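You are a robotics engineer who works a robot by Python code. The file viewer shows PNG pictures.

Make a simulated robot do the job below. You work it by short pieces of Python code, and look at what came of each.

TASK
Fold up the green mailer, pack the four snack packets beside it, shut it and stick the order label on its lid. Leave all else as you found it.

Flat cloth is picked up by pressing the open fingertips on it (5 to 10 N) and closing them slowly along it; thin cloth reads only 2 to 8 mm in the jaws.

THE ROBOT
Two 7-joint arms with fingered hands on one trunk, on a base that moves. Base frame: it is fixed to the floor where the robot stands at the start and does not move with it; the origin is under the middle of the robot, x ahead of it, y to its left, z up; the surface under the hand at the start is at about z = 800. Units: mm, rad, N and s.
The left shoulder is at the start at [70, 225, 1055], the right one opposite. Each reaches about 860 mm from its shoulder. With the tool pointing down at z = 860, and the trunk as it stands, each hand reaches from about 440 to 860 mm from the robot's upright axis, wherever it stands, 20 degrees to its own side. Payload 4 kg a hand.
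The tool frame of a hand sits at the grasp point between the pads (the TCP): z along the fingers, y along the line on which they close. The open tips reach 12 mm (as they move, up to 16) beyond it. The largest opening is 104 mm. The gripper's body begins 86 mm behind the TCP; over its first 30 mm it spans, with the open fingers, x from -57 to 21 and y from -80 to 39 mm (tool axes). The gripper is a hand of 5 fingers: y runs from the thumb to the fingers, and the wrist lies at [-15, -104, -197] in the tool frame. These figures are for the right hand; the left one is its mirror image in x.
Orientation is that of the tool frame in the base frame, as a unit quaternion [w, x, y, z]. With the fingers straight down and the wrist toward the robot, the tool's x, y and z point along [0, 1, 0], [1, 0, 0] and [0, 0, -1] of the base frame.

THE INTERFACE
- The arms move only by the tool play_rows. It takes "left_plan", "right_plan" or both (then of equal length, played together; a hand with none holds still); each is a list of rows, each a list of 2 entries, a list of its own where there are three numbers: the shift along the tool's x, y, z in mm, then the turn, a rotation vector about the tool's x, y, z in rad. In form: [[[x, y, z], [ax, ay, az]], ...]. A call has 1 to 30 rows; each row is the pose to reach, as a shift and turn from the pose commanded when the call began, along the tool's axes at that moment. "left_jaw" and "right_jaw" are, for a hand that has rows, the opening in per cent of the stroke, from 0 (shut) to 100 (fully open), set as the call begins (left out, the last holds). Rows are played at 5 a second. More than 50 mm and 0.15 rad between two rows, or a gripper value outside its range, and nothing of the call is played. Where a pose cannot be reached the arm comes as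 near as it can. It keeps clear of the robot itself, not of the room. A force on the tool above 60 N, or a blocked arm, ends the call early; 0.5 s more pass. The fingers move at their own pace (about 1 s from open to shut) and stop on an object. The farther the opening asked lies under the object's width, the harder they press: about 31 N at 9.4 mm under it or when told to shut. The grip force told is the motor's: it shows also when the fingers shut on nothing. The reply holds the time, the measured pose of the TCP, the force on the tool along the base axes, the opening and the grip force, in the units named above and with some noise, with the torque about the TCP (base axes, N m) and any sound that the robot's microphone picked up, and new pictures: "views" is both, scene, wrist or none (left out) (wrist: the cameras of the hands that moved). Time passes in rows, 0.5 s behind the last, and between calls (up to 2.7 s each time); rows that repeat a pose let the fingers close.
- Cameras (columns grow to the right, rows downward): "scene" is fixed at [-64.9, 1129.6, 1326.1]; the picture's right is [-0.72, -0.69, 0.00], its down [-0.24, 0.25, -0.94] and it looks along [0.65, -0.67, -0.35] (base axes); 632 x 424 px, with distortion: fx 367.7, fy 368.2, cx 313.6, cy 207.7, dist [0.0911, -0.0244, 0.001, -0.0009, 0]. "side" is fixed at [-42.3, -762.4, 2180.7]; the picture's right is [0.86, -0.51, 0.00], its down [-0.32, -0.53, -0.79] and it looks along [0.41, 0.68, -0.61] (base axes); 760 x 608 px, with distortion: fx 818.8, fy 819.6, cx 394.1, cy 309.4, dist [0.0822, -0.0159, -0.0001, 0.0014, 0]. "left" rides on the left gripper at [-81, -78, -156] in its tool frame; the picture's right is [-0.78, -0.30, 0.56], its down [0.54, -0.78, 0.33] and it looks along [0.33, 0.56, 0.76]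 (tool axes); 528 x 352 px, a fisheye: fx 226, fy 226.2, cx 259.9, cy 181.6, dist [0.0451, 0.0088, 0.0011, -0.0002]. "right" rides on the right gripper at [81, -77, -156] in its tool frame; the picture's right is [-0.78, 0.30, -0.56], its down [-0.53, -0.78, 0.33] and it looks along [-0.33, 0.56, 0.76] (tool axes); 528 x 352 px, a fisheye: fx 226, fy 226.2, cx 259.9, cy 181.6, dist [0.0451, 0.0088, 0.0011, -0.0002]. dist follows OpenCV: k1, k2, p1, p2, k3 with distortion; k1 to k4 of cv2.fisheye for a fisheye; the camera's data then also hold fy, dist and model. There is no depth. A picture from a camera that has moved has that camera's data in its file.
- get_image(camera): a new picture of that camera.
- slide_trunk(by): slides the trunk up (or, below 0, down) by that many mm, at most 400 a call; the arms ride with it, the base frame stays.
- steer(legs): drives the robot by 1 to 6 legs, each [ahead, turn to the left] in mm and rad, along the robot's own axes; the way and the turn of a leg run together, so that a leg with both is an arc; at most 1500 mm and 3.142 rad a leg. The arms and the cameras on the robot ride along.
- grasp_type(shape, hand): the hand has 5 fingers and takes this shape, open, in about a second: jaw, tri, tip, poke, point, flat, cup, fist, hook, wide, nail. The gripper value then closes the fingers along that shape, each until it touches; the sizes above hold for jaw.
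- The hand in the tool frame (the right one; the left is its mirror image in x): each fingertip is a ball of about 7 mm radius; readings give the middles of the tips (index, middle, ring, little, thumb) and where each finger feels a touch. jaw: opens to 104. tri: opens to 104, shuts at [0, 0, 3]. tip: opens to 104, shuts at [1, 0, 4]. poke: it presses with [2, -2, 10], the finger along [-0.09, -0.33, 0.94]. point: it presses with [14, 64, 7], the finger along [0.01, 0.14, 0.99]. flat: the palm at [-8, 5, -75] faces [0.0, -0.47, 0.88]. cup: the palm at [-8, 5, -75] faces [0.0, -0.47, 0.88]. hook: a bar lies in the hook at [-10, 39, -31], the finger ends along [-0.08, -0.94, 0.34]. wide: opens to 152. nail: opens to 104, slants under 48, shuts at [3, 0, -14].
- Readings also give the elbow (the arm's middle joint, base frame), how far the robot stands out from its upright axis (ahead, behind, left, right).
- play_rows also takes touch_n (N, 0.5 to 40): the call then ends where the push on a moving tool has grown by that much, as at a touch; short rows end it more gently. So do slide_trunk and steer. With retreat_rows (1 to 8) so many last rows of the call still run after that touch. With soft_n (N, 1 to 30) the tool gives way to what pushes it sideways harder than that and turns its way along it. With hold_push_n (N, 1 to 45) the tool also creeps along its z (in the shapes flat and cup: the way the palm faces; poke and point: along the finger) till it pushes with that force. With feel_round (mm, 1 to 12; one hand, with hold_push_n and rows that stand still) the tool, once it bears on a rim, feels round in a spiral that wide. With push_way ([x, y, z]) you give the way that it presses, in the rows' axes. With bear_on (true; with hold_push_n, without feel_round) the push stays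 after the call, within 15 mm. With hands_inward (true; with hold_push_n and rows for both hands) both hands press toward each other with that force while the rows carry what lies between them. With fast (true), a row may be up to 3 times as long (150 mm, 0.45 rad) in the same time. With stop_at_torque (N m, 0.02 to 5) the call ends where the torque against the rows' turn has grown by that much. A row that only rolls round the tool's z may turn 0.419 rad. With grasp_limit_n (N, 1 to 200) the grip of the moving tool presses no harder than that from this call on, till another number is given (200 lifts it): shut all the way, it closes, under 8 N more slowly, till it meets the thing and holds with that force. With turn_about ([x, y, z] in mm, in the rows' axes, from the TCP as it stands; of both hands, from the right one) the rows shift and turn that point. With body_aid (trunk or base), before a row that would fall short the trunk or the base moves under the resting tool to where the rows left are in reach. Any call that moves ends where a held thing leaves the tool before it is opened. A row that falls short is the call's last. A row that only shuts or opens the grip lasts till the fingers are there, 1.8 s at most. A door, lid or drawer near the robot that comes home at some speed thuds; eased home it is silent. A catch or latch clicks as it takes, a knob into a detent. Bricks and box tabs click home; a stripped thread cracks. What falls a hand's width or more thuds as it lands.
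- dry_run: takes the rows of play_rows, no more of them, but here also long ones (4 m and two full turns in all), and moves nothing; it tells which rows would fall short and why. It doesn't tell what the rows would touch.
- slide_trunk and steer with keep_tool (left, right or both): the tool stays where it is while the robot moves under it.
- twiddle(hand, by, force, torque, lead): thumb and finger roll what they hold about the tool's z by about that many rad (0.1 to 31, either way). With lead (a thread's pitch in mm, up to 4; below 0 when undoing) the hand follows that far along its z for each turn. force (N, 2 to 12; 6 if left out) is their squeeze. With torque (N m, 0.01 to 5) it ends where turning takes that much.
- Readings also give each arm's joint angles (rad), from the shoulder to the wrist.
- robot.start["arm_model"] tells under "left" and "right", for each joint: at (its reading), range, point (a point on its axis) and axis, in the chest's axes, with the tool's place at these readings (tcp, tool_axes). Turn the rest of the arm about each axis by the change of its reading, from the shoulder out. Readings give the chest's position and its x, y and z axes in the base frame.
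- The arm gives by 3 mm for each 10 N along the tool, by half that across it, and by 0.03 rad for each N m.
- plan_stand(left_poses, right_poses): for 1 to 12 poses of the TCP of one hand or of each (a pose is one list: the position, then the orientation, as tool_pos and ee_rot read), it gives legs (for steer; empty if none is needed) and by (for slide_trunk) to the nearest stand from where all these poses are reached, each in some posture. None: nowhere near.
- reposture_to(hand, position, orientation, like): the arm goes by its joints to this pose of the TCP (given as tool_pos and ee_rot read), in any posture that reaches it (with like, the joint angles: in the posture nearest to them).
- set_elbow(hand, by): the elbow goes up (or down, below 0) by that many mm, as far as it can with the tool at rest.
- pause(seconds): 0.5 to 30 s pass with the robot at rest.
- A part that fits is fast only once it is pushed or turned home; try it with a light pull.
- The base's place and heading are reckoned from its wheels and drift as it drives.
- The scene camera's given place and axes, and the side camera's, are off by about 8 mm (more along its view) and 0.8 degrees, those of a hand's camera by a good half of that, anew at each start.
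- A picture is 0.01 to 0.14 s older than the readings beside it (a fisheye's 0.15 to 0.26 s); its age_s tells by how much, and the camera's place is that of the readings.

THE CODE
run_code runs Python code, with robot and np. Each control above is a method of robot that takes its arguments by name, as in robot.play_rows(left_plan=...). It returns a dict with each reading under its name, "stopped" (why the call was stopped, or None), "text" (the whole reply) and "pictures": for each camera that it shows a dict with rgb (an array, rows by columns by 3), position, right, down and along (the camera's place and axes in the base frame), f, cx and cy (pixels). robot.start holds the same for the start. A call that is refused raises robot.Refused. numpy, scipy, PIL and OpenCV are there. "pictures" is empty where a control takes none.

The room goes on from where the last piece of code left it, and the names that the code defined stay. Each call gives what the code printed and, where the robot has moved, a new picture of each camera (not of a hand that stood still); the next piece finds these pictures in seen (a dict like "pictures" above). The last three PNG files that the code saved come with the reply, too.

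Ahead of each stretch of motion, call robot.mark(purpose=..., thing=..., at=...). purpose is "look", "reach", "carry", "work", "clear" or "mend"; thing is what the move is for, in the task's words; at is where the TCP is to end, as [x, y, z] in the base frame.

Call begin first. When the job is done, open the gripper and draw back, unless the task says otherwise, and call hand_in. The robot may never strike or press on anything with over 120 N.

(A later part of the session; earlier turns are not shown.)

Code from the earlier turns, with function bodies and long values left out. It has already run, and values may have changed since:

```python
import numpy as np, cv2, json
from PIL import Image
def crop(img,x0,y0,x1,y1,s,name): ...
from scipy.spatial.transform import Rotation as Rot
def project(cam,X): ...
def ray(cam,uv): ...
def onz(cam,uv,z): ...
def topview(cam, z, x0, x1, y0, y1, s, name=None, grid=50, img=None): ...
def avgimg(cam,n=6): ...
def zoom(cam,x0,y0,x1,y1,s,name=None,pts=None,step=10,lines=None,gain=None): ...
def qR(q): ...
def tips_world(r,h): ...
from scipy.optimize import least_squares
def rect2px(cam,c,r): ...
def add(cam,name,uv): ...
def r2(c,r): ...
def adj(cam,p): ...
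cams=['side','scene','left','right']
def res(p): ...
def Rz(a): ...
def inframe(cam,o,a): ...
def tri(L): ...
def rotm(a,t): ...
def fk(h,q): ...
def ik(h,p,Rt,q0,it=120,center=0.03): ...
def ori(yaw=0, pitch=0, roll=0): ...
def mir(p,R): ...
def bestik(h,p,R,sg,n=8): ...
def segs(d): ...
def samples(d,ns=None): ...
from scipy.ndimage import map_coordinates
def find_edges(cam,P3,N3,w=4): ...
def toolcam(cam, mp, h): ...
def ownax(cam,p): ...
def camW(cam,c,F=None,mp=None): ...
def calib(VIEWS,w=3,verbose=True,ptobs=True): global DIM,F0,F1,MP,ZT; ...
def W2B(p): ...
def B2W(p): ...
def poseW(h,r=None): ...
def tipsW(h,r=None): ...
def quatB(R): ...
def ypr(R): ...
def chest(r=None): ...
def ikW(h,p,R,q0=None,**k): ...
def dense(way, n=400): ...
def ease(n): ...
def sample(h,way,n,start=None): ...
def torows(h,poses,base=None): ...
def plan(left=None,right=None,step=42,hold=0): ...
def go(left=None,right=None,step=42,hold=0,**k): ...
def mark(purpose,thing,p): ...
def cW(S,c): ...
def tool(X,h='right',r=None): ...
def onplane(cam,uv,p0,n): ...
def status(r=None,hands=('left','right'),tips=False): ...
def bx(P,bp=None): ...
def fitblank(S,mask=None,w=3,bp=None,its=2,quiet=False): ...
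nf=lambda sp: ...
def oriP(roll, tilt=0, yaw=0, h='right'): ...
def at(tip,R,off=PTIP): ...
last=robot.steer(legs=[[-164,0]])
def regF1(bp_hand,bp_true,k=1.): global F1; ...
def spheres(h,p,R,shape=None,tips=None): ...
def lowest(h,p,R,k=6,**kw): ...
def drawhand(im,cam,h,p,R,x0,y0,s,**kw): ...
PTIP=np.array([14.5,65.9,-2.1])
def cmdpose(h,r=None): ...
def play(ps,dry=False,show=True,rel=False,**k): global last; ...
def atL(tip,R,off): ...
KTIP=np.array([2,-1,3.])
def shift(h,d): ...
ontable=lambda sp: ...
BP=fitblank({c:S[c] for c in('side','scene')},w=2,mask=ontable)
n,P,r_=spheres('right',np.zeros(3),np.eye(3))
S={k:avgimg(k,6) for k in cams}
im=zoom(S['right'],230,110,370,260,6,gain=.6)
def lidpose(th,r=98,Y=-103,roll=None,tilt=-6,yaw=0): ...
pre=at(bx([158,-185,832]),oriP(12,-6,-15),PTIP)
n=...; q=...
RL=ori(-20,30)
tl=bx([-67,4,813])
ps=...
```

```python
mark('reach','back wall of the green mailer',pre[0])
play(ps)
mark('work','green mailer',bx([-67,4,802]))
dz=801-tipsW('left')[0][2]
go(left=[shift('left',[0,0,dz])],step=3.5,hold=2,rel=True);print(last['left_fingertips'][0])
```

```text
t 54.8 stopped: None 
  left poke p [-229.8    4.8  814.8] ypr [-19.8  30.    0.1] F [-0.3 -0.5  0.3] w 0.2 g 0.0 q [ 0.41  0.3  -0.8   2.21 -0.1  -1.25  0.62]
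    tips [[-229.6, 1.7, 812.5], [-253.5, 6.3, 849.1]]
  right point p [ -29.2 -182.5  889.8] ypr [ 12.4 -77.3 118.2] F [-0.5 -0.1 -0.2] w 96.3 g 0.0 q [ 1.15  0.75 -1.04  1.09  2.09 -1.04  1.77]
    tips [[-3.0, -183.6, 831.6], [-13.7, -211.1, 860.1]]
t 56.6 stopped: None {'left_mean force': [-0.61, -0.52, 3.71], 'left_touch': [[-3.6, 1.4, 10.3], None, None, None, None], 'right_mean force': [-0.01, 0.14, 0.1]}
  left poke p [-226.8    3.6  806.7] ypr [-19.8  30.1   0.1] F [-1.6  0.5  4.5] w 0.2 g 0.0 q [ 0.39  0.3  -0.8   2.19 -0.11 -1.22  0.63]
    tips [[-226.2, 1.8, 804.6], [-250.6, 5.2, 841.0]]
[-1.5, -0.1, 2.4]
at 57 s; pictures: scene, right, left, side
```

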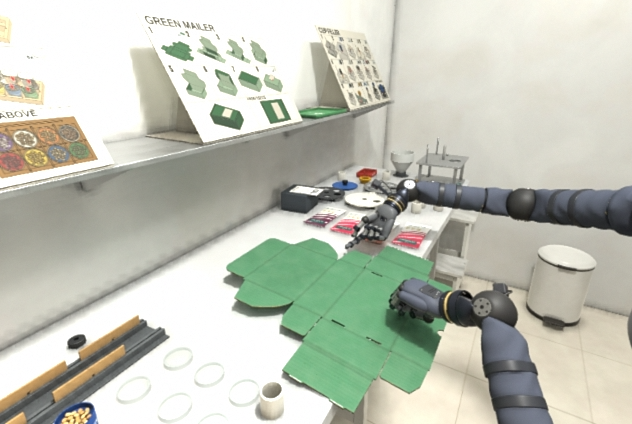

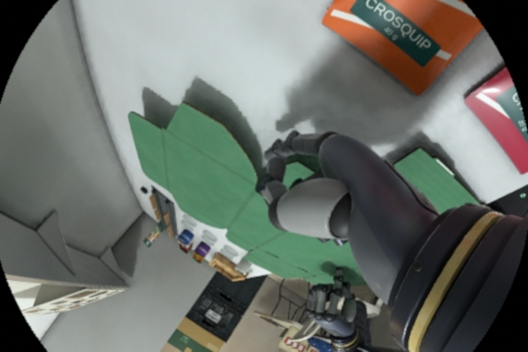

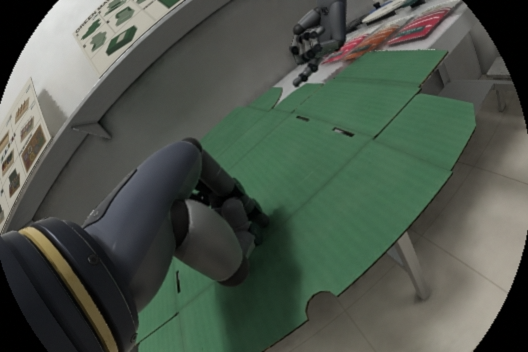

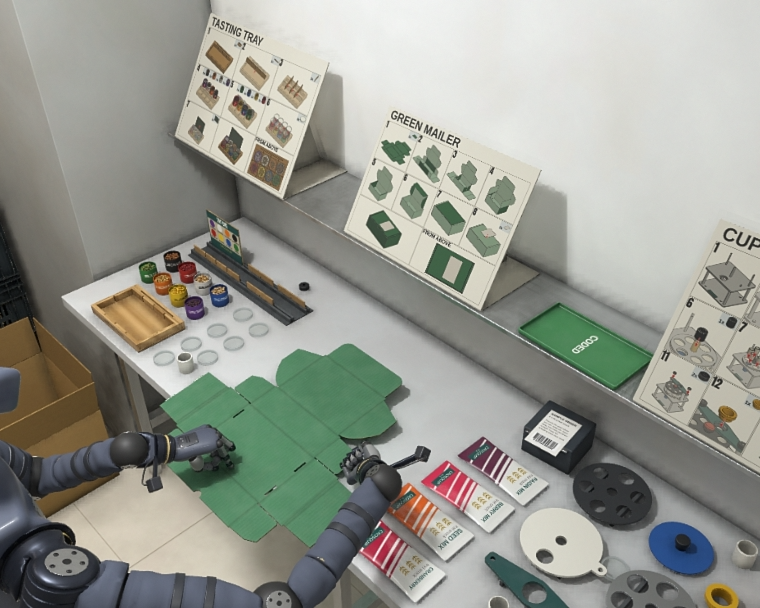

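```python
PAN={}
def addpan(n,par,poly,h0=None,ax=None): PAN[n]=dict(par=par,poly=np.array(poly,float),h0=None if h0 is None else np.array([*h0,0.]),ax=ax)
addpan('base',None,[(-77.5,-120.5),(77.5,-120.5),(77.5,120.5),(-77.5,120.5)])
addpan('front','base',[(-77.5,-118.5),(-77.5,118.5),(-155.7,118.5),(-155.7,11),(-148,7.7),(-145,0),(-148,-7.7),(-155.7,-11),(-155.7,-118.5)],(-77.5,0),(0,1,0))
addpan('back','base',[(77.5,-118.5),(155.5,-118.5),(155.5,118.5),(77.5,118.5)],(77.5,0),(0,-1,0))
addpan('lid','back',[(155.5,-111),(307,-111),(307,111),(155.5,111)],(155.5,0),(0,-1,0))
addpan('tuck','lid',[(307,-106),(358,-106),(372.5,-100),(378.5,-85),(378.5,85),(372.5,100),(358,106),(307,106)],(307,0),(0,-1,0))
for s,k in((1,'L'),(-1,'R')):
    m=lambda P:[(x,s*y) for x,y in P]
    addpan('flap'+k,'lid',m([(158,111),(162,123),(172,139),(187,155),(205,168.5),(225,179.7),(275,179.7),(299,111)]),(0,s*111),(s,0,0))
    addpan('earF'+k,'front',m([(-81,118.5),(-81,186),(-86,191.3),(-137,191.3),(-150.5,165),(-153.4,118.5)]),(0,s*118.5),(s,0,0))
    addpan('earB'+k,'back',m([(81,118.5),(81,186),(86,191.3),(137,191.3),(150.5,165),(153.4,118.5)]),(0,s*118.5),(s,0,0))
    addpan('out'+k,'base',m([(-78.5,120.5),(78.5,120.5),(78.5,200),(-78.5,200)]),(0,s*120.5),(s,0,0))
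    addpan('top'+k,'out'+k,m([(-74.5,200),(74.5,200),(74.5,207.5),(-74.5,207.5)]),(0,s*200),(s,0,0))
    addpan('in'+k,'top'+k,m([(-74.5,207.5),(74.5,207.5),(71.6,283.5),(-71.6,283.5)]),(0,s*207.5),(s,0,0))
ST={n:0. for n in PAN if n!='base'};ST.update(x=BP[0],y=BP[1],z=801.2,yaw=np.degrees(BP[2]),pitch=0.,roll=0.)
def frames(st):
    Rb=Rz(np.radians(st['yaw']))@rotm([0,-1,0],np.radians(st['pitch']))@rotm([1,0,0],np.radians(st['roll']))
    T={'base':(Rb,np.array([st['x'],st['y'],st['z']]))}
    for n,d in PAN.items():
        if d['par']:
            R0,t0=T[d['par']];Rl=rotm(d['ax'],np.radians(st[n]));T[n]=(R0@Rl,t0+R0@(d['h0']-Rl@d['h0']))
    return T
def ppt(n,xy,st=None,off=0.,T=None):
    R,t=(T or frames(st or ST))[n];xy=np.asarray(xy,float)
    return np.concatenate([xy,np.full(xy.shape[:-1]+(1,),off)],-1)@R.T+t
def outlines(st=None,only=None):
    T=frames(st or ST);L=[]
    for n,d in PAN.items():
        if only and n not in only: continue
        P=np.vstack([d['poly'],d['poly'][:1]]);Q=np.vstack([np.linspace(P[i],P[i+1],8) for i in range(len(P)-1)])
        L.append(ppt(n,Q,T=T))
    return L
def show(S,c,box,s,name,st=None,gain=None,pts=None,only=None,step=10):
    cam=cW(S,c);return zoom(S[c],*box,s,name,lines=[project(cam,l) for l in outlines(st,only)],gain=gain,pts=None if pts is None else project(cam,pts),step=step)
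ES=[]
for n,d in PAN.items():
    P=d['poly'];c=P.mean(0)
    for i in range(len(P)):
        a,b=P[i],P[(i+1)%len(P)];L=np.linalg.norm(b-a)
        if L<12: continue
        t=(b-a)/L;nn=np.array([-t[1],t[0]]);nn*=np.sign(nn@((a+b)/2-c))
        for u in np.linspace(5/L,1-5/L,max(1,int(L/8))): ES.append((n,a+u*(b-a),t,nn))
def espts(st,idx=None):
    T=frames(st);E=ES if idx is None else [ES[i] for i in idx]
    return np.array([T[e[0]][0]@[*e[1],0]+T[e[0]][1] for e in E]),T
def sil_edges(cam,st,w):
    img=cam['rgb'].astype(np.float32);H,W_=img.shape[:2]
    P,T=espts(st);uv=project(cam,P)
    tt=project(cam,P+np.array([T[e[0]][0]@[*e[2],0] for e in ES]))-uv;ln=np.linalg.norm(tt,axis=1);tt/=ln[:,None]+1e-9
    n=np.c_[-tt[:,1],tt[:,0]];n*=np.sign(((project(cam,P+np.array([T[e[0]][0]@[*e[3],0] for e in ES]))-uv)*n).sum(1))[:,None]
    mask=np.zeros((H*2,W_*2),np.uint8)
    for l in outlines(st): cv2.fillPoly(mask,[np.round(np.clip(project(cam,l),-3000,3000)*2).astype(np.int32)],1)
    gch=(img[...,1]-.5*(img[...,0]+img[...,2]))/(img.mean(2)+15)
    s=np.arange(-w-2,w+2.01,.25);out=[]
    for i in range(len(uv)):
        q=uv[i]+s[:,None]*n[i]
        if q.min()<2 or q[:,0].max()>W_-3 or q[:,1].max()>H-3: continue
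        o=np.round((uv[i]+np.array([[2.],[3.5]])*n[i])*2).astype(int)
        if mask[o[:,1],o[:,0]].any(): continue
        g=map_coordinates(gch,[q[:,1],q[:,0]],order=1)
        if not(g[:5].mean()>.2 and abs(g[-5:].mean())<.1): continue
        r=map_coordinates(img[...,0],[q[:,1],q[:,0]],order=1)
        if r[-5:].mean()-r[:5].mean()>25: gr=np.gradient(r)
        else: gr=-np.gradient(g)
        if r[-5:].mean()<75: continue
        j=np.argmax(gr);lo=max(j-5,0);hi=j+6;ww=np.clip(gr[lo:hi]-.3*gr[j],0,None);sj=(ww*s[lo:hi]).sum()/ww.sum()
        if abs(sj)<=w: out.append((i,uv[i]+sj*n[i],n[i]))
    return out
def fitbox(S,keys,ws=(6,4,2.5,2),st=None,use=None,pts=(),sig=20,tie=None):
    st=dict(st or ST);st0=dict(st);C={c:cW(S,c) for c in (use or S)};Call={c:cW(S,c) for c in S}
    def mk(v):
        d={**st,**dict(zip(keys,v))}
        if tie: tie(d)
        return d
    for w in ws:
        E={c:sil_edges(C[c],st,w) for c in C} if w else {};E={c:[np.array([a[i] for a in e]) for i in range(3)] for c,e in E.items() if len(e)>2}
        def f(v):
            d=mk(v);P,T=espts(d)
            r=[((project(C[c],P[e[0]])-e[1])*e[2]).sum(1)*(1 if c in('side','scene') else .4) for c,e in E.items()]
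            r+=[(project(Call[c],ppt(n,xy,T=T))-uv)*(1.5 if c in('side','scene') else .7) for c,n,xy,uv in pts]
            return np.concatenate(r+[(v-np.array([st0[k] for k in keys]))/sig*.3])
        s=least_squares(f,[st[k] for k in keys],loss='cauchy' if w else 'linear',f_scale=max(w/5,.4));st=mk(s.x)
    cnt={}
    for c,e in E.items():
        for i in e[0]: cnt[ES[i][0]]=cnt.get(ES[i][0],0)+1
    print({k:round(float(st[k]),1) for k in keys},'med res %.2f'%np.median(np.abs(s.fun)));print('  edges',cnt)
    return st
def snap(n=4,cs=cams): return {k:avgimg(k,n) for k in cs}
S=snap()
ST.update(pitch=8,z=806,back=-2,lid=-1)
ST=fitbox(S,['x','y','z','yaw','pitch','roll','back','lid','tuck','front','outL','outR','flapL','flapR'],use=['side','scene'])
show(S,'scene',(215,225,465,420),4,'a.png');show(S,'right',(110,70,420,300),3,'b.png')
print(ppt('lid',[(160,-105),(176,-105),(307,-105)]),ppt('earBR',[(140,-190),(85,-190)]))
```

```text
{'x': -162.4, 'y': -0.8, 'z': 805.5, 'yaw': -0.1, 'pitch': 7.8, 'roll': -0.2, 'back': -1.0, 'lid': -1.7, 'tuck': -0.0, 'front': 2.0, 'outL': 0.5, 'outR': -0.1, 'flapL': 0.4, 'flapR': -0.7} med res 0.17
  edges {'front': 43, 'lid': 5, 'tuck': 74, 'flapL': 33, 'earBL': 22, 'outL': 2, 'inL': 59, 'flapR': 31, 'earFR': 21, 'earBR': 16, 'outR': 3, 'inR': 47, 'earFL': 14}
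[[  -3.991 -106.222  825.896]
 [  11.948 -106.265  827.297]
 [ 142.444 -106.617  838.768]] [[ -24.125 -191.169  824.016]
 [ -78.743 -191.029  817.547]]
at 57 s; pictures: a.png, b.png
```

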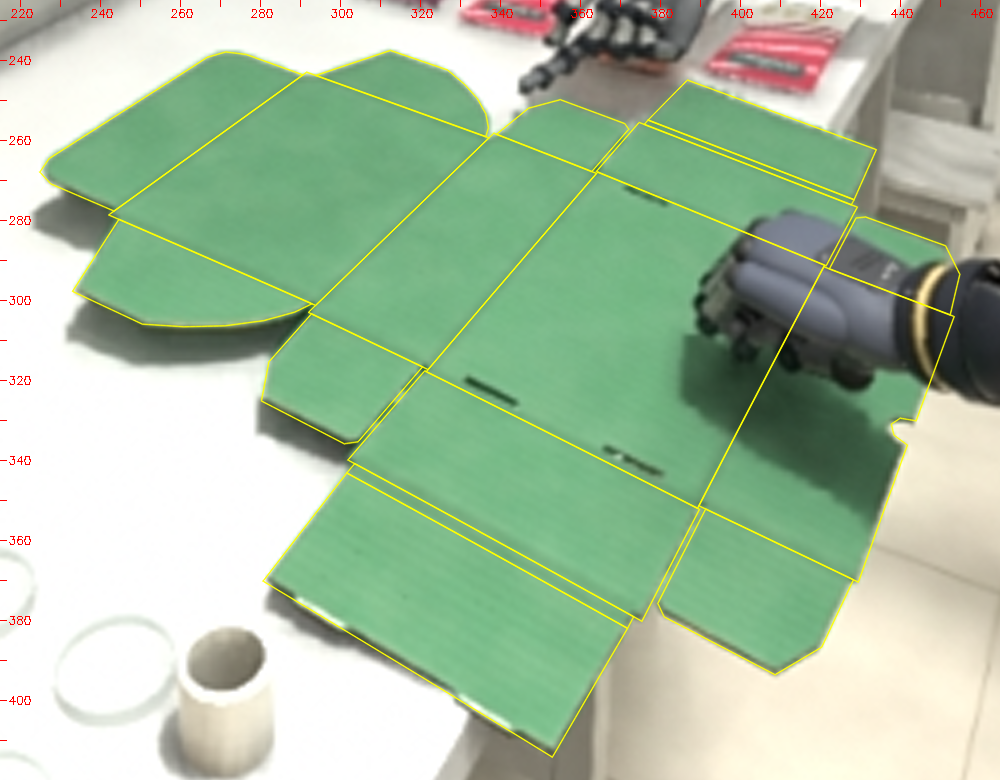

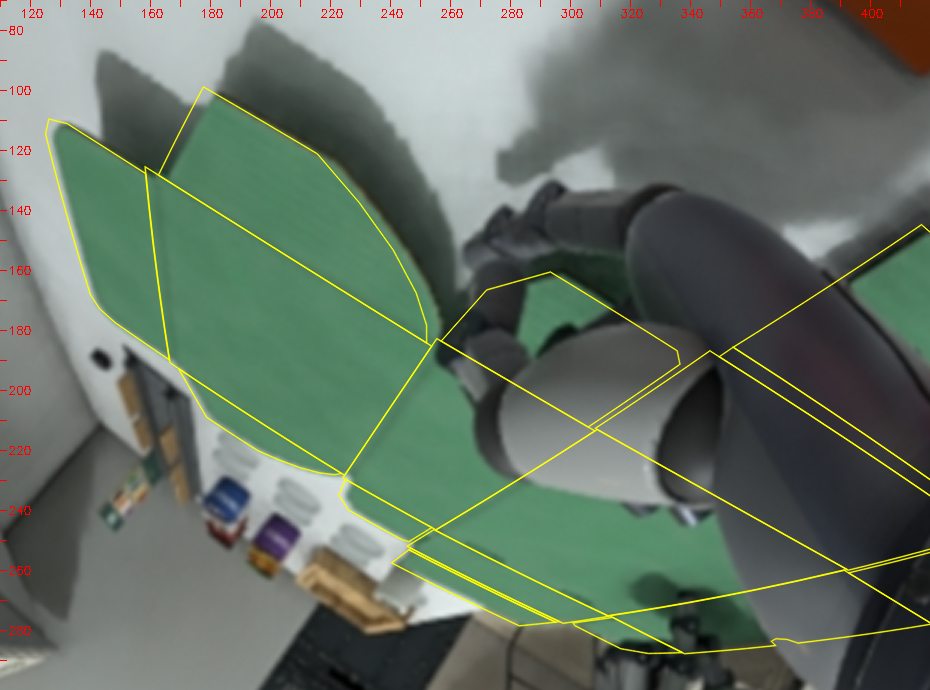

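```python
mark('reach','back wall of the green mailer',[-18,-100,887])
pl=shift('left',[0,0,-2.7]);p,R=poseW('right');t0=tipsW('right')[0]
rr=[(p+d,R) for d in np.array([[0,0,-1.5],[0.5,3,-3.5],[2,14,-4.5],[5,32,-4.5],[8,52,-4.5],[11,69,-4.5],[12.5,78,-4.5],[13,81,-4.5]])]
play({'left':[shift('left',[0,0,-1.5])]+[pl]*7,'right':rr},rel=True)
S=snap()
ST.update(pitch=12,z=808.5)
ST=fitbox(S,['x','y','z','yaw','pitch','roll','back','lid','tuck','front','outL','outR','flapL','flapR'],use=['side','scene'])
print(ppt('lid',[(160,-105),(176,-105),(307,-105)]))
show(S,'right',(110,70,420,300),3,'b.png',gain=.7);
```

```text
t 58.8 stopped: None {'left_touch': [[-3.7, 1.0, 10.6], None, None, None, None], 'right_touch': [[4.7, 41.2, -58.1], [-10.1, 40.8, -79.0], None, None, None]}
  left poke p [-226.2    7.2  804.5] ypr [-19.8  30.1   0.1] F [-0.7  0.7  3.5] w 0.2 g 0.1 q [ 0.39  0.31 -0.8   2.19 -0.11 -1.21  0.63]
    tips [[-226.3, 4.8, 801.9], [-250.5, 9.8, 837.7]]
  right point p [ -17.5 -103.4  887.3] ypr [ 10.6 -77.2 116.1] F [ 1.1 -2.5  0.4] w 0.0 g 0.1 q [ 1.18  0.63 -1.11  1.11  2.02 -0.93  1.89]
    tips [[8.9, -104.9, 829.3], [-1.8, -132.1, 857.9]]
{'x': -165.2, 'y': 1.5, 'z': 808.7, 'yaw': 1.0, 'pitch': 13.8, 'roll': -0.4, 'back': 0.4, 'lid': -3.4, 'tuck': -0.6, 'front': -0.4, 'outL': 0.5, 'outR': -0.3, 'flapL': -0.1, 'flapR': -1.3} med res 0.19
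  edges {'front': 44, 'lid': 5, 'tuck': 75, 'flapL': 42, 'earFL': 15, 'earBL': 23, 'outL': 2, 'inL': 60, 'flapR': 36, 'earFR': 20, 'outR': 3, 'inR': 29, 'earBR': 3}
[[  -8.33  -100.833  847.953]
 [   7.381 -100.573  850.967]
 [ 136.018  -98.441  875.648]]
at 59 s; pictures: scene, right, left, side, b.png
```

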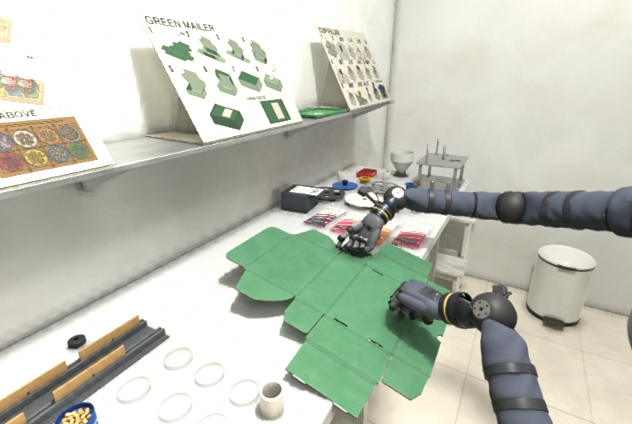

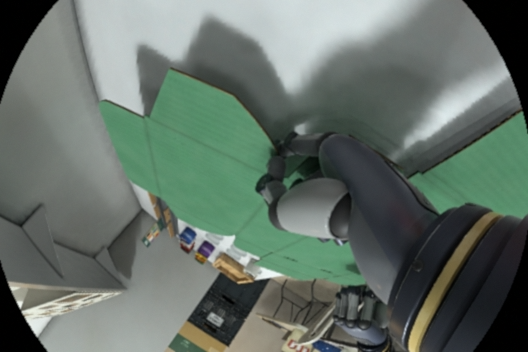

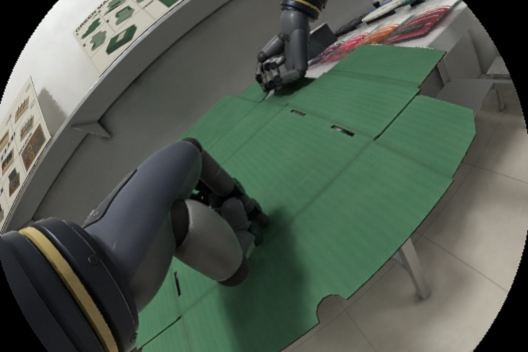

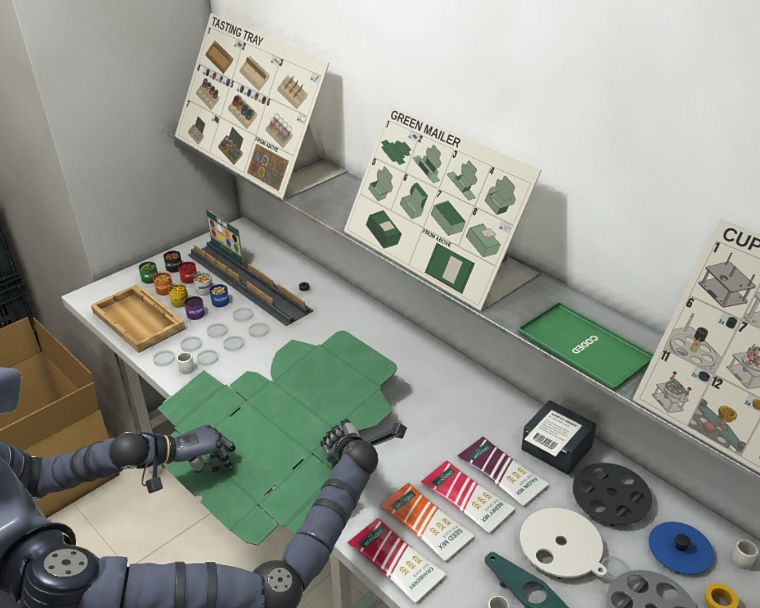

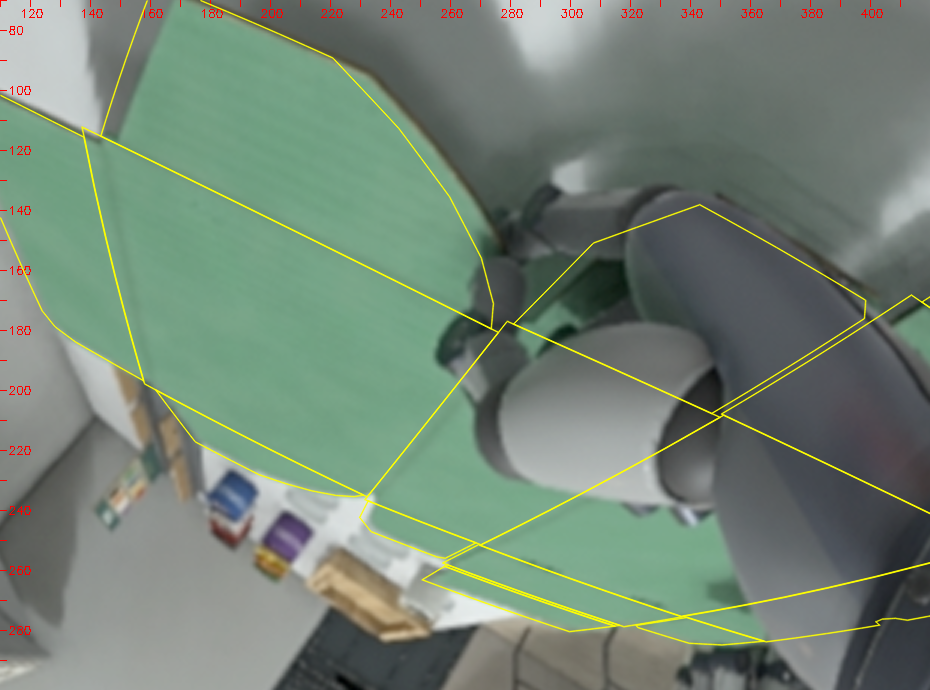

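```python
def tipmove(h,tip,i=0,R=None):
    p,R0=poseW(h);off=np.array(last[h+'_fingertips'][i]);R=R0 if R is None else R
    return (np.array(tip,float)-R@off,R)
mark('work','back wall of the green mailer',[-150,8,811])
go(right=[tipmove('right',[11,-104,842])],step=7,rel=True,show=False)
go(left=[tipmove('left',[-224,5,820]),tipmove('left',[-190,6,832]),tipmove('left',[-152,7,826]),tipmove('left',[-150,7,812])],right=[tipmove('right',[7,-104,843])],step=18)
pl=poseW('left')
play({'left':[pl]*5},hold_push_n=15,push_way=[float(v) for v in pl[1].T@[0,0,-1]],bear_on=True,show='both')
S=snap()
ST.update(pitch=0,z=801.2,back=26,lid=0)
ST=fitbox(S,['x','y','z','yaw','pitch','roll','back','lid','tuck','front','earBR','earBL','flapL','flapR'],use=['side','scene'],ws=(8,6,4,2.5,2))
show(S,'scene',(215,195,465,420),4,'a.png');
```

```text
t 61.9 stopped: None {'left_touch': [[-5.2, 4.2, 10.7], None, None, None, None], 'right_touch': [[13.0, 50.7, -29.1], None, None, None, None]}
  left poke p [-155.3    8.9  819.1] ypr [-19.9  30.4  -0.1] F [-2.9  1.2  9.6] w 0.2 g 0.0 q [ 0.54  0.28 -0.74  1.98  0.03 -1.12  0.58]
    tips [[-153.2, 6.1, 818.0], [-179.5, 11.0, 852.9]]
  right point p [ -20.3 -103.9  901.1] ypr [ 12.1 -77.3 117.5] F [ 0.8  0.2 -2.6] w 0.0 g 0.0 q [ 1.2   0.64 -1.1   1.13  2.02 -0.94  1.92]
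    tips [[5.6, -105.0, 841.7], [-4.7, -132.5, 871.5]]
t 63.4 stopped: None {'left_mean force': [-0.54, -0.25, 11.95], 'left_still pressing with': 15, 'left_touch': [[-4.5, 4.8, 10.8], None, None, None, None], 'right_mean force': [0.65, -0.4, -3.32], 'right_touch': [[12.4, 52.0, -29.2], None, None, None, None]}
  left poke p [-154.3    7.5  816.9] ypr [-19.7  30.9  -0.1] F [ 2.3 -2.3 13.8] w 0.2 g 0.1 q [ 0.53  0.28 -0.74  1.98  0.02 -1.1   0.58]
    tips [[-153.2, 4.8, 814.8], [-178.9, 9.7, 850.5]]
  right point p [ -20.2 -104.1  901.2] ypr [ 12.6 -77.4 118.3] F [-0.7  0.6 -4.1] w 95.9 g 0.2 q [ 1.2   0.64 -1.1   1.13  2.02 -0.94  1.92]
    tips [[5.2, -105.5, 842.9], [-4.7, -132.6, 871.5]]
{'x': -166.4, 'y': 1.5, 'z': 805.1, 'yaw': 0.7, 'pitch': 7.5, 'roll': -0.2, 'back': 13.6, 'lid': -1.8, 'tuck': -0.9, 'front': 0.8, 'earBR': -1.1, 'earBL': -0.4, 'flapL': -0.1, 'flapR': 10.7} med res 0.16
  edges {'front': 36, 'lid': 6, 'tuck': 78, 'flapL': 41, 'earFL': 20, 'earBL': 24, 'outL': 3, 'inL': 56, 'flapR': 31, 'earFR': 14, 'outR': 3, 'inR': 32, 'earBR': 7}
at 63 s; pictures: scene, right, left, side, a.png
```

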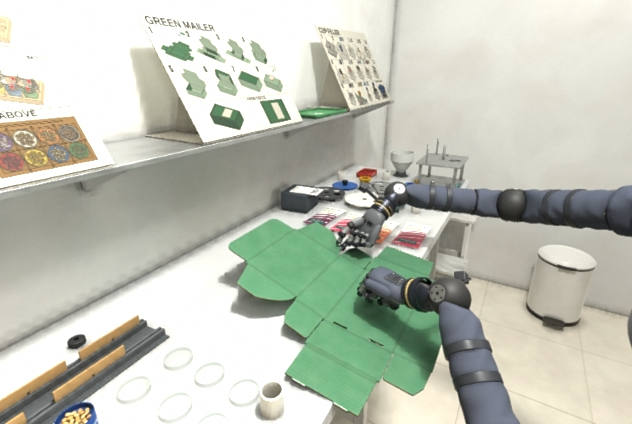

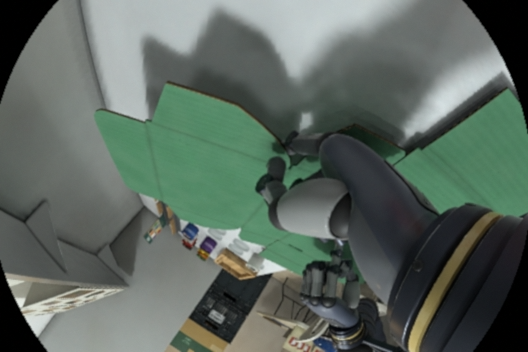

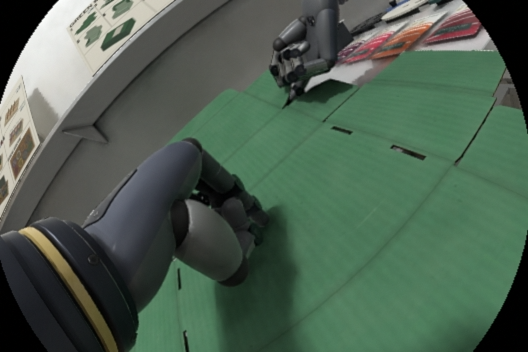

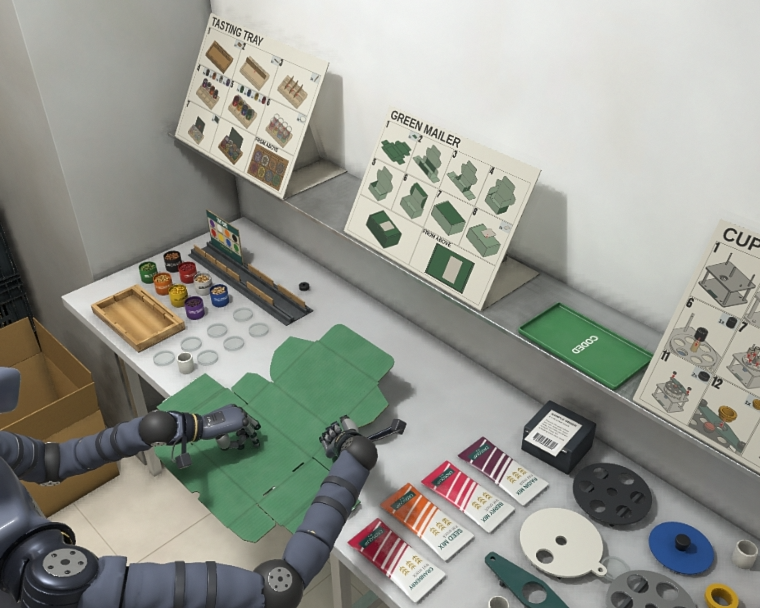

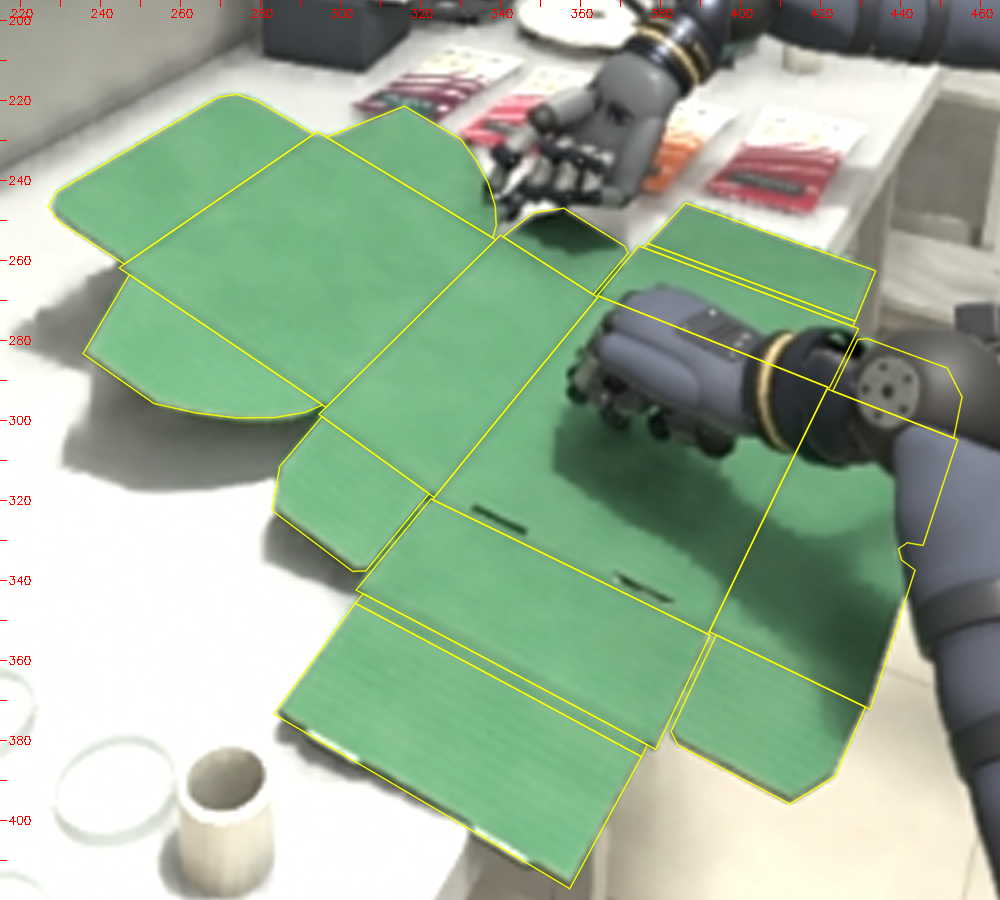

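```python
pl=poseW('left')
play({'left':[pl]*6},hold_push_n=25,push_way=[float(v) for v in pl[1].T@[0,0,-1]],bear_on=True,show='both',rel=True);print(last['left_fingertips'][0],last['right_fingertips'][0])
S=snap()
ST.update(pitch=0,z=801.2,back=26,lid=0)
ST=fitbox(S,['x','y','z','yaw','pitch','roll','back','lid','tuck','front','earBR','earBL','flapL','flapR'],use=['side','scene'],ws=(8,6,4,2.5,2))
```

```text
t 65.1 stopped: None {'left_mean force': [1.6, -0.95, 19.26], 'left_still pressing with': 25, 'left_touch': [[-5.2, 0.1, 10.4], None, None, None, None], 'right_mean force': [0.07, -0.37, -4.57], 'right_touch': [[12.0, 47.7, -32.4], None, None, None, None]}
  left poke p [-157.2    5.2  812.1] ypr [-19.9  31.3  -0.3] F [-0.3 -2.4 22.6] w 0.2 g 0.0 q [ 0.51  0.28 -0.74  1.97  0.   -1.07  0.58]
    tips [[-159.2, 3.2, 808.9], [-181.9, 7.7, 845.6]]
  right point p [ -20.9 -104.3  903.1] ypr [ 12.2 -77.3 118. ] F [ 0.8 -0.1 -3.1] w 0.0 g 0.0 q [ 1.2   0.64 -1.1   1.13  2.02 -0.94  1.92]
    tips [[6.3, -104.3, 845.1], [-5.4, -132.9, 873.5]]
[-2.6, -2.7, 2.1] [14.3, 62.4, 1.1]
{'x': -171.4, 'y': -1.0, 'z': 801.4, 'yaw': 2.0, 'pitch': 0.0, 'roll': -0.2, 'back': 25.8, 'lid': 3.9, 'tuck': -2.7, 'front': 0.8, 'earBR': 0.5, 'earBL': 1.2, 'flapL': 0.5, 'flapR': 16.4} med res 0.16
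  edges {'front': 31, 'lid': 6, 'tuck': 78, 'flapL': 45, 'earFL': 19, 'earBL': 25, 'outL': 3, 'inL': 58, 'flapR': 24, 'earFR': 16, 'outR': 3, 'inR': 35, 'earBR': 12}
at 65 s; pictures: scene, right, left, side
```

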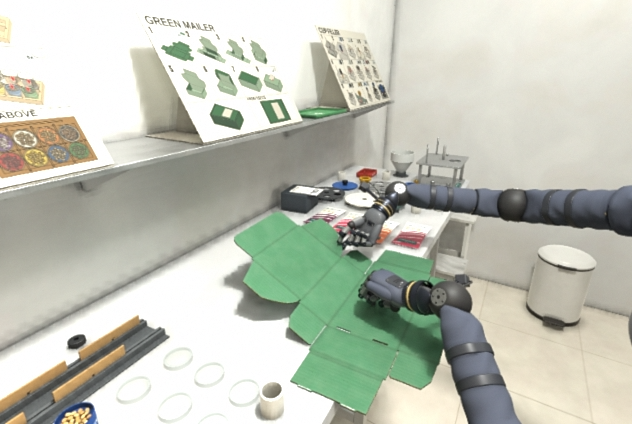

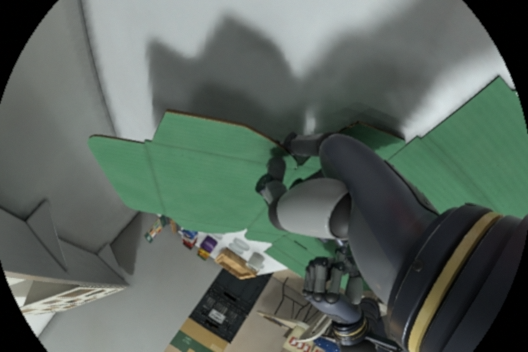

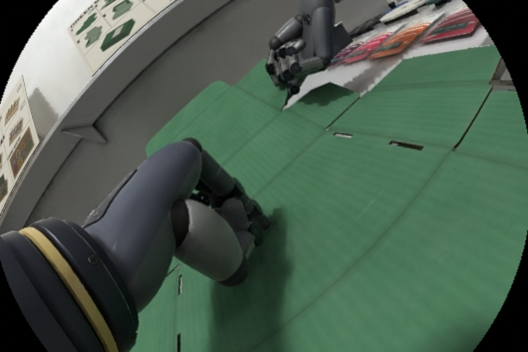

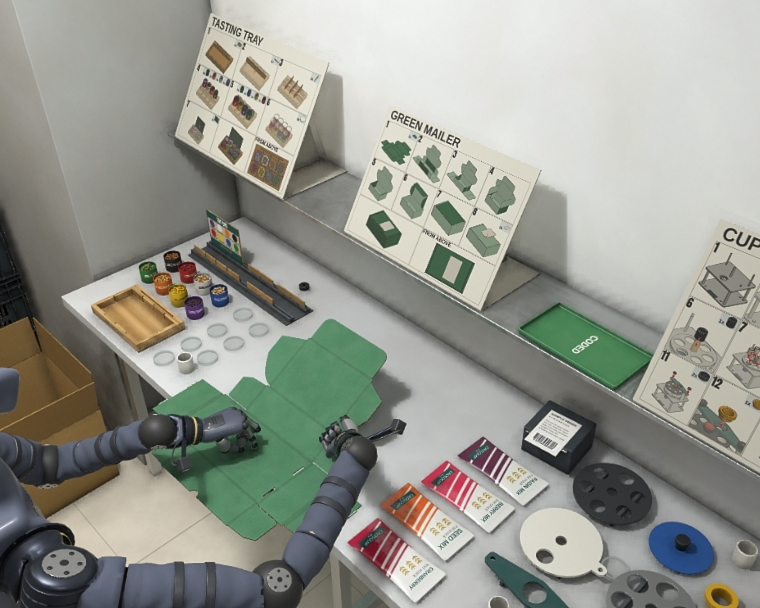

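```python
def setBP():
    global BP
    BP=np.array([ST['x'],ST['y'],np.radians(ST['yaw'])])
setBP()
a_=np.array([.07,.22,.97]);a_/=np.linalg.norm(a_)
RF=Rot.align_vectors([[0,0,1.]],[a_])[0].as_matrix()   # tool -> finger frame
def backpose(th,r,lag,sw,Y=-101,gap=7.8,extra=0):
    t=np.radians(th);e=np.array([np.cos(t),0,np.sin(t)]);n=np.array([np.sin(t),0,-np.cos(t)])
    tip=bx(np.array([77.5,Y,801])+r*e+gap*n)
    R=Rz(BP[2])@rotm(n,np.radians(sw))@rotm(e,np.radians(extra))@oriP(th-lag)@RF
    return at(tip,R,PTIP)
def clear(h,p,R,st,skip=(),k=5,**kw):
    n,P,r=spheres(h,p,R,**kw);T=frames(st);o=[]
    for pn,d in PAN.items():
        Rr,t=T[pn];Q=(P-t)@Rr;poly=d['poly'].astype(np.float32)
        for i in range(len(P)):
            if n[i] in skip: continue
            ins=-cv2.pointPolygonTest(poly,(float(Q[i,0]),float(Q[i,1])),True)
            o.append((np.hypot(max(ins,0),Q[i,2])-r[i]-.8,n[i],pn))
    o.sort();seen_={};
    for d,a,b in o:
        seen_.setdefault((a,b),round(d,1))
        if len(seen_)>=k: break
    return ' '.join('%s/%s %.0f'%(a,b,d) for (a,b),d in seen_.items())
print('now',clear('right',*poseW('right'),ST))
q=last['right_joint angles']
sched=[(33,102,20,-12,-4),(42,98,24,-8,-2),(55,94,28,-2,0),(70,92,32,3,0),(90,92,35,6,0),(110,92,38,10,0),(128,92,40,14,0)]
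for th,r_,lag,sw,ex in sched:
    p,R=backpose(th,r_,lag,sw,extra=ex);st={**ST,'back':th,'lid':2,'tuck':0,'flapR':5}
    q,e,m,pts=ikW('right',p,R,q,center=.01);n,P,rr=spheres('right',p,R)
    print(th,p.round(),q.round(2),round(e,1),'wr',pts[5].round(),'low',round((P[:,2]-rr).min()),'|',clear('right',p,R,st,k=6));print('     L:',clear('left',*poseW('left'),st,skip=('tip0',),k=4))
print(np.degrees(Rot.from_matrix(poseW('right')[1].T@backpose(*sched[0][:4],extra=sched[0][4])[1]).as_rotvec()),poseW('right')[0])
```

```text
now f0/flapR -9 tip0/flapR -8 tip0/lid -3 f0/lid 7 thtip/flapR 10
33 [ -28. -104.  911.] [ 1.49  0.15 -1.07  0.03  2.02 -1.71  1.12] 23.0 wr [ -27. -305. 1008.] low 846 | f0/flapR -10 tip0/flapR -8 tip0/lid -5 f0/lid -3 thtip/flapR 8 palm/flapR 11
     L: th/base 13 thtip/base 13 f0/base 18 f2/base 34
42 [ -45. -107.  919.] [ 1.67 -0.22 -1.1   0.03  1.96 -2.    0.42] 579.4 wr [ -46.  -65. 1121.] low 857 | f0/flapR -10 tip0/flapR -7 tip0/lid -5 f0/lid -2 thtip/flapR 6 tip0/back 13
     L: th/base 13 thtip/base 13 f0/base 18 f2/base 34
55 [ -71. -111.  925.] [ 1.82 -0.4  -1.07  0.03  2.04 -2.01 -0.36] 927.2 wr [-101.   42. 1208.] low 860 | f0/flapR -9 tip0/flapR -6 tip0/lid -5 f0/lid -2 thtip/flapR 4 tip0/back 10
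     L: th/base 13 thtip/base 13 f0/base 18 f2/base 34
70 [-102. -114.  926.] [ 2.01 -0.4  -1.06  0.03  2.16 -2.01 -0.87] 1106.2 wr [-139.   41. 1310.] low 854 | f0/flapR -8 tip0/flapR -6 tip0/lid -5 f0/lid -1 thtip/flapR 3 f0/back 6
     L: th/base 13 thtip/base 13 f0/base 18 f2/base 34
90 [-143. -117.  917.] [ 1.63 -0.4  -1.47  0.03  1.78 -0.91 -3.  ] 905.0 wr [ -83.   43. 1090.] low 843 | f0/flapR -8 tip0/flapR -7 tip0/lid -5 f0/lid -1 thtip/flapR 2 f0/back 6
     L: th/base 13 thtip/base 13 f0/base 18 f2/base 34
110 [-179. -121.  894.] [ 2.65 -0.4  -0.97  0.03  2.24 -2.01 -3.  ] 1210.6 wr [-397.   35. 1575.] low 822 | f0/flapR -8 tip0/flapR -7 tip0/lid -5 f0/lid -1 thtip/flapR 2 f0/earBR 5
     L: th/base 13 thtip/base 13 f1/back 16 f1/lid 16
128 [-203. -124.  863.] [ 2.97 -0.4  -1.1   0.03  2.07 -2.01 -3.  ] 1298.3 wr [-571.   32. 1633.] low 775 | wrist/inR -14 f0/flapR -8 tip0/flapR -7 tip0/lid -5 palm/inR -5 f3/outR -4
     L: palm/lid -16 f1/lid -11 f2/lid -11 f3/lid -11
[  2.448 -31.961   1.196] [ -20.882 -104.301  903.1  ]
at 65 s; pictures: none, as the robot has not moved
```

```python
PTIP=np.array([14.3,62.5,0.5])
def local(n,X,st=None):
    R,t=frames(st or ST)[n];return (np.array(X)-t)@R
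p,R=poseW('right');c=p+R@np.array(last['right_touch'][0]);print('contact in flap',local('flapR',c),'tip in lid',local('lid',tipsW('right')[0]))
a_=np.array([.07,.2,.97]);a_/=np.linalg.norm(a_);RF=Rot.align_vectors([[0,0,1.]],[a_])[0].as_matrix()
q=last['right_joint angles']
sched=[(33,103,20,13,-4),(42,98,24,9,-2),(55,94,28,4,0),(70,92,32,-2,0),(90,92,35,-6,0),(110,92,38,-10,0),(128,92,40,-14,0)]
for th,r_,lag,sw,ex in sched:
    p,R=backpose(th,r_,lag,sw,extra=ex);st={**ST,'back':th,'lid':2,'tuck':0,'flapR':5}
    q,e,m,pts=ikW('right',p,R,q,center=.01);n,P,rr=spheres('right',p,R)
    print(th,p.round(),q.round(2),round(e,1),'wr',pts[5].round(),'low',round((P[:,2]-rr).min()),'|',clear('right',p,R,st,k=7))
print(np.degrees(Rot.from_matrix(poseW('right')[1].T@backpose(*sched[0][:4],extra=sched[0][4])[1]).as_rotvec()),poseW('right')[0])
for th in(115,120,125): print(th,clear('left',*poseW('left'),{**ST,'back':th,'lid':2},skip=('tip0',),k=4))
```

```text
contact in flap [ 175.003 -143.237    2.553] tip in lid [ 183.048 -109.475   -4.942]
33 [ -29. -108.  906.] [ 1.1   0.52 -0.84  0.91  2.07 -1.19  1.61] 0.0 wr [ -84. -320.  954.] low 838 | f0/flapR -7 tip0/flapR -4 tip0/lid -2 f0/lid 0 thtip/flapR 5 palm/earBR 8 f1/earBR 9
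42 [ -46. -111.  914.] [ 1.06  0.51 -0.73  0.93  2.01 -1.28  1.51] 0.0 wr [ -88. -327.  956.] low 842 | f0/flapR -6 tip0/flapR -4 tip0/lid -2 f0/lid 1 thtip/flapR 3 palm/earBR 8 f1/earBR 8
55 [ -70. -114.  921.] [ 1.01  0.53 -0.66  1.02  1.96 -1.31  1.38] 0.0 wr [-100. -331.  964.] low 849 | f0/flapR -5 tip0/flapR -3 tip0/lid -2 thtip/flapR 1 f0/lid 2 f0/back 7 tip0/back 7
70 [ -99. -113.  925.] [ 0.95  0.6  -0.63  1.22  1.89 -1.27  1.31] 0.0 wr [-128. -328.  981.] low 861 | f0/flapR -5 tip0/flapR -3 tip0/lid -2 thtip/flapR 0 f0/lid 1 f0/back 7 tip0/back 7
90 [-140. -113.  918.] [ 0.78  0.7  -0.55  1.51  1.81 -1.11  1.17] 0.0 wr [-184. -324.  976.] low 863 | f0/flapR -6 tip0/flapR -3 tip0/lid -2 thtip/flapR -0 f0/lid 1 tip0/back 8 f0/back 9
110 [-177. -112.  898.] [ 0.57  0.77 -0.46  1.75  1.7  -0.91  0.99] 0.0 wr [-242. -319.  951.] low 854 | f0/flapR -6 tip0/flapR -4 tip0/lid -2 thtip/flapR -1 f0/lid 1 tip0/back 8 f0/back 10
128 [-204. -110.  869.] [ 0.35  0.78 -0.38  1.89  1.61 -0.7   0.74] 0.0 wr [-291. -312.  911.] low 833 | f0/flapR -7 tip0/flapR -4 tip0/lid -2 thtip/flapR -2 f0/lid 0 tip0/back 7 palm/flapR 8
[10.19  -8.561  0.016] [ -20.882 -104.301  903.1  ]
115 palm/lid 7 f1/lid 9 f1/back 9 f2/back 10
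120 palm/lid -4 f1/lid 2 f1/back 2 f2/lid 3
125 palm/lid -15 f2/lid -8 f3/lid -7 f1/lid -6
at 65 s; pictures: none, as the robot has not moved
```

```python
way=[backpose(31,104,18,14,Y=-106,extra=-4),backpose(42,98,23,9,Y=-101,extra=0),backpose(55,94,26,4,Y=-99,extra=2),backpose(72,91,29,-2,Y=-99,extra=3),backpose(90,90,31,-6,Y=-99,extra=3)]
mark('work','back wall of the green mailer',way[-1][0])
for w,th in zip(way,(31,42,55,72,90)): print(clear('right',*w,{**ST,'back':th,'lid':2,'tuck':0,'flapR':3},k=6))
go(right=way,step=24,hold=2,rel=True,show='both')
S=snap()
ST.update(back=88,lid=2,tuck=0,flapR=5)
ST=fitbox(S,['x','y','z','yaw','pitch','roll','back','lid','tuck','front','earBR','earBL','flapL','flapR'],use=['side','scene'],ws=(8,6,4,2.5,2))
```

```text
f0/flapR -7 tip0/flapR -4 tip0/lid -1 f0/lid 5 thtip/flapR 6 palm/earBR 8
f0/flapR -5 tip0/flapR -3 tip0/lid -1 f0/lid 1 thtip/flapR 3 palm/earBR 4
f0/flapR -4 tip0/flapR -3 tip0/lid -1 f0/lid 0 thtip/flapR 2 palm/earBR 6
f0/flapR -4 tip0/flapR -3 tip0/lid -1 thtip/flapR 0 f0/lid 0 f0/back 6
f0/flapR -5 tip0/flapR -3 tip0/lid -2 thtip/flapR -0 f0/lid 0 tip0/back 6
t 69.3 stopped: None {'left_mean force': [0.51, -3.41, 23.72], 'left_still pressing with': 25, 'left_touch': [[-6.1, -0.1, 10.1], None, None, None, None], 'right_mean force': [2.29, 1.24, 0.7], 'right_touch': [[11.0, 58.3, 1.4], None, None, None, None]}
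  left poke p [-157.3    5.8  812. ] ypr [-19.7  31.5  -0.5] F [-0.8 -3.6 22.8] w 0.2 g 0.1 q [ 0.51  0.28 -0.74  1.97  0.   -1.07  0.59]
    tips [[-159.6, 3.3, 809.1], [-182.1, 8.3, 845.4]]
  right point p [-139.4 -113.4  914.7] ypr [ 15.7 -31.9  86.6] F [1.6 0.7 0.5] w 96.4 g 0.1 q [ 0.93  0.79 -0.82  1.44  2.08 -0.99  0.94]
    tips [[-81.7, -95.8, 893.3], [-98.0, -128.3, 913.8]]
{'x': -171.2, 'y': -1.0, 'z': 801.3, 'yaw': 2.0, 'pitch': -0.2, 'roll': -0.2, 'back': 89.7, 'lid': -1.3, 'tuck': 1.5, 'front': -0.1, 'earBR': -0.0, 'earBL': -0.6, 'flapL': -0.7, 'flapR': 3.6} med res 0.23
  edges {'front': 31, 'lid': 5, 'tuck': 67, 'flapL': 41, 'earFL': 19, 'earBL': 24, 'inL': 59, 'flapR': 39, 'earFR': 16, 'outR': 2, 'inR': 30, 'back': 1, 'outL': 3, 'earBR': 6}
at 69 s; pictures: scene, right, side
```

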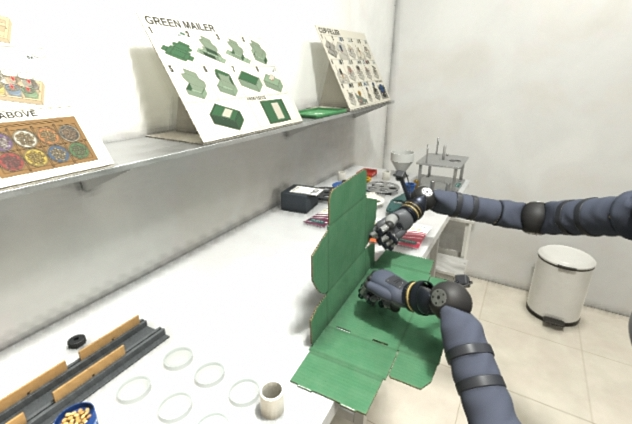

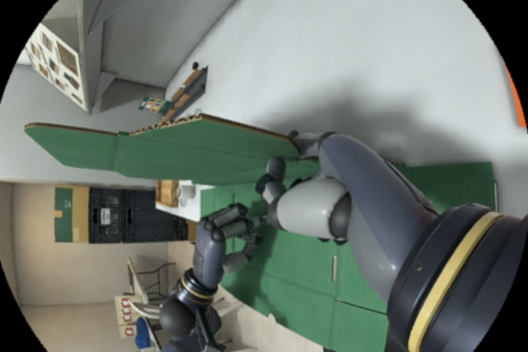

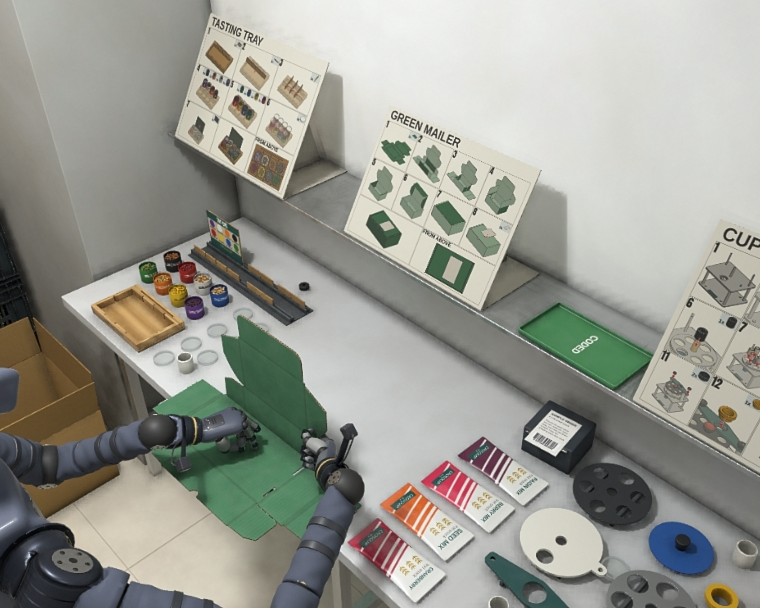

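```python
bk=lambda th:backpose(th,90,31+(th-90)*.2,-6-(th-90)*.2,Y=-99,extra=3)
mark('work','back wall of the green mailer',bk(74)[0])
play({'right':[bk(t) for t in(93,97,99,99,97,92,85,78,74,74,74)]},rel=True,show='both')
S=snap()
ST.update(back=80)
ST=fitbox(S,['x','y','yaw','back','lid','tuck','front','earBR','earBL','flapL','flapR'],use=['side','scene'],ws=(10,8,6,4,2.5,2))
```

```text
t 72.6 stopped: None {'left_mean force': [-0.07, -3.03, 24.63], 'left_still pressing with': 25, 'left_touch': [[-5.5, -0.8, 9.7], None, None, None, None], 'right_mean force': [1.09, 0.23, -0.6], 'right_touch': [[10.8, 57.4, 1.7], None, None, None, None]}
  left poke p [-157.9    5.9  810.1] ypr [-19.7  31.6  -0.4] F [-0.1 -3.1 26.1] w 0.2 g 0.1 q [ 0.5   0.28 -0.74  1.97 -0.   -1.06  0.59]
    tips [[-160.2, 3.4, 807.2], [-182.8, 8.4, 843.5]]
  right point p [-108.8 -113.5  914. ] ypr [ 19.5 -43.8  93.8] F [ 0.2 -0.7 -0.8] w 0.0 g 0.1 q [ 1.03  0.7  -0.88  1.23  2.13 -1.12  1.06]
    tips [[-57.2, -96.0, 881.2], [-68.8, -128.6, 903.3]]
{'x': -171.3, 'y': -1.0, 'yaw': 1.9, 'back': 73.1, 'lid': -0.8, 'tuck': 1.8, 'front': 0.2, 'earBR': -0.7, 'earBL': 0.1, 'flapL': -0.0, 'flapR': 2.3} med res 0.22
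  edges {'front': 32, 'back': 1, 'lid': 7, 'tuck': 61, 'flapL': 46, 'earFL': 19, 'earBL': 26, 'inL': 59, 'flapR': 42, 'earFR': 17, 'outR': 2, 'inR': 32, 'outL': 3, 'earBR': 9}
at 73 s; pictures: scene, right, side
```

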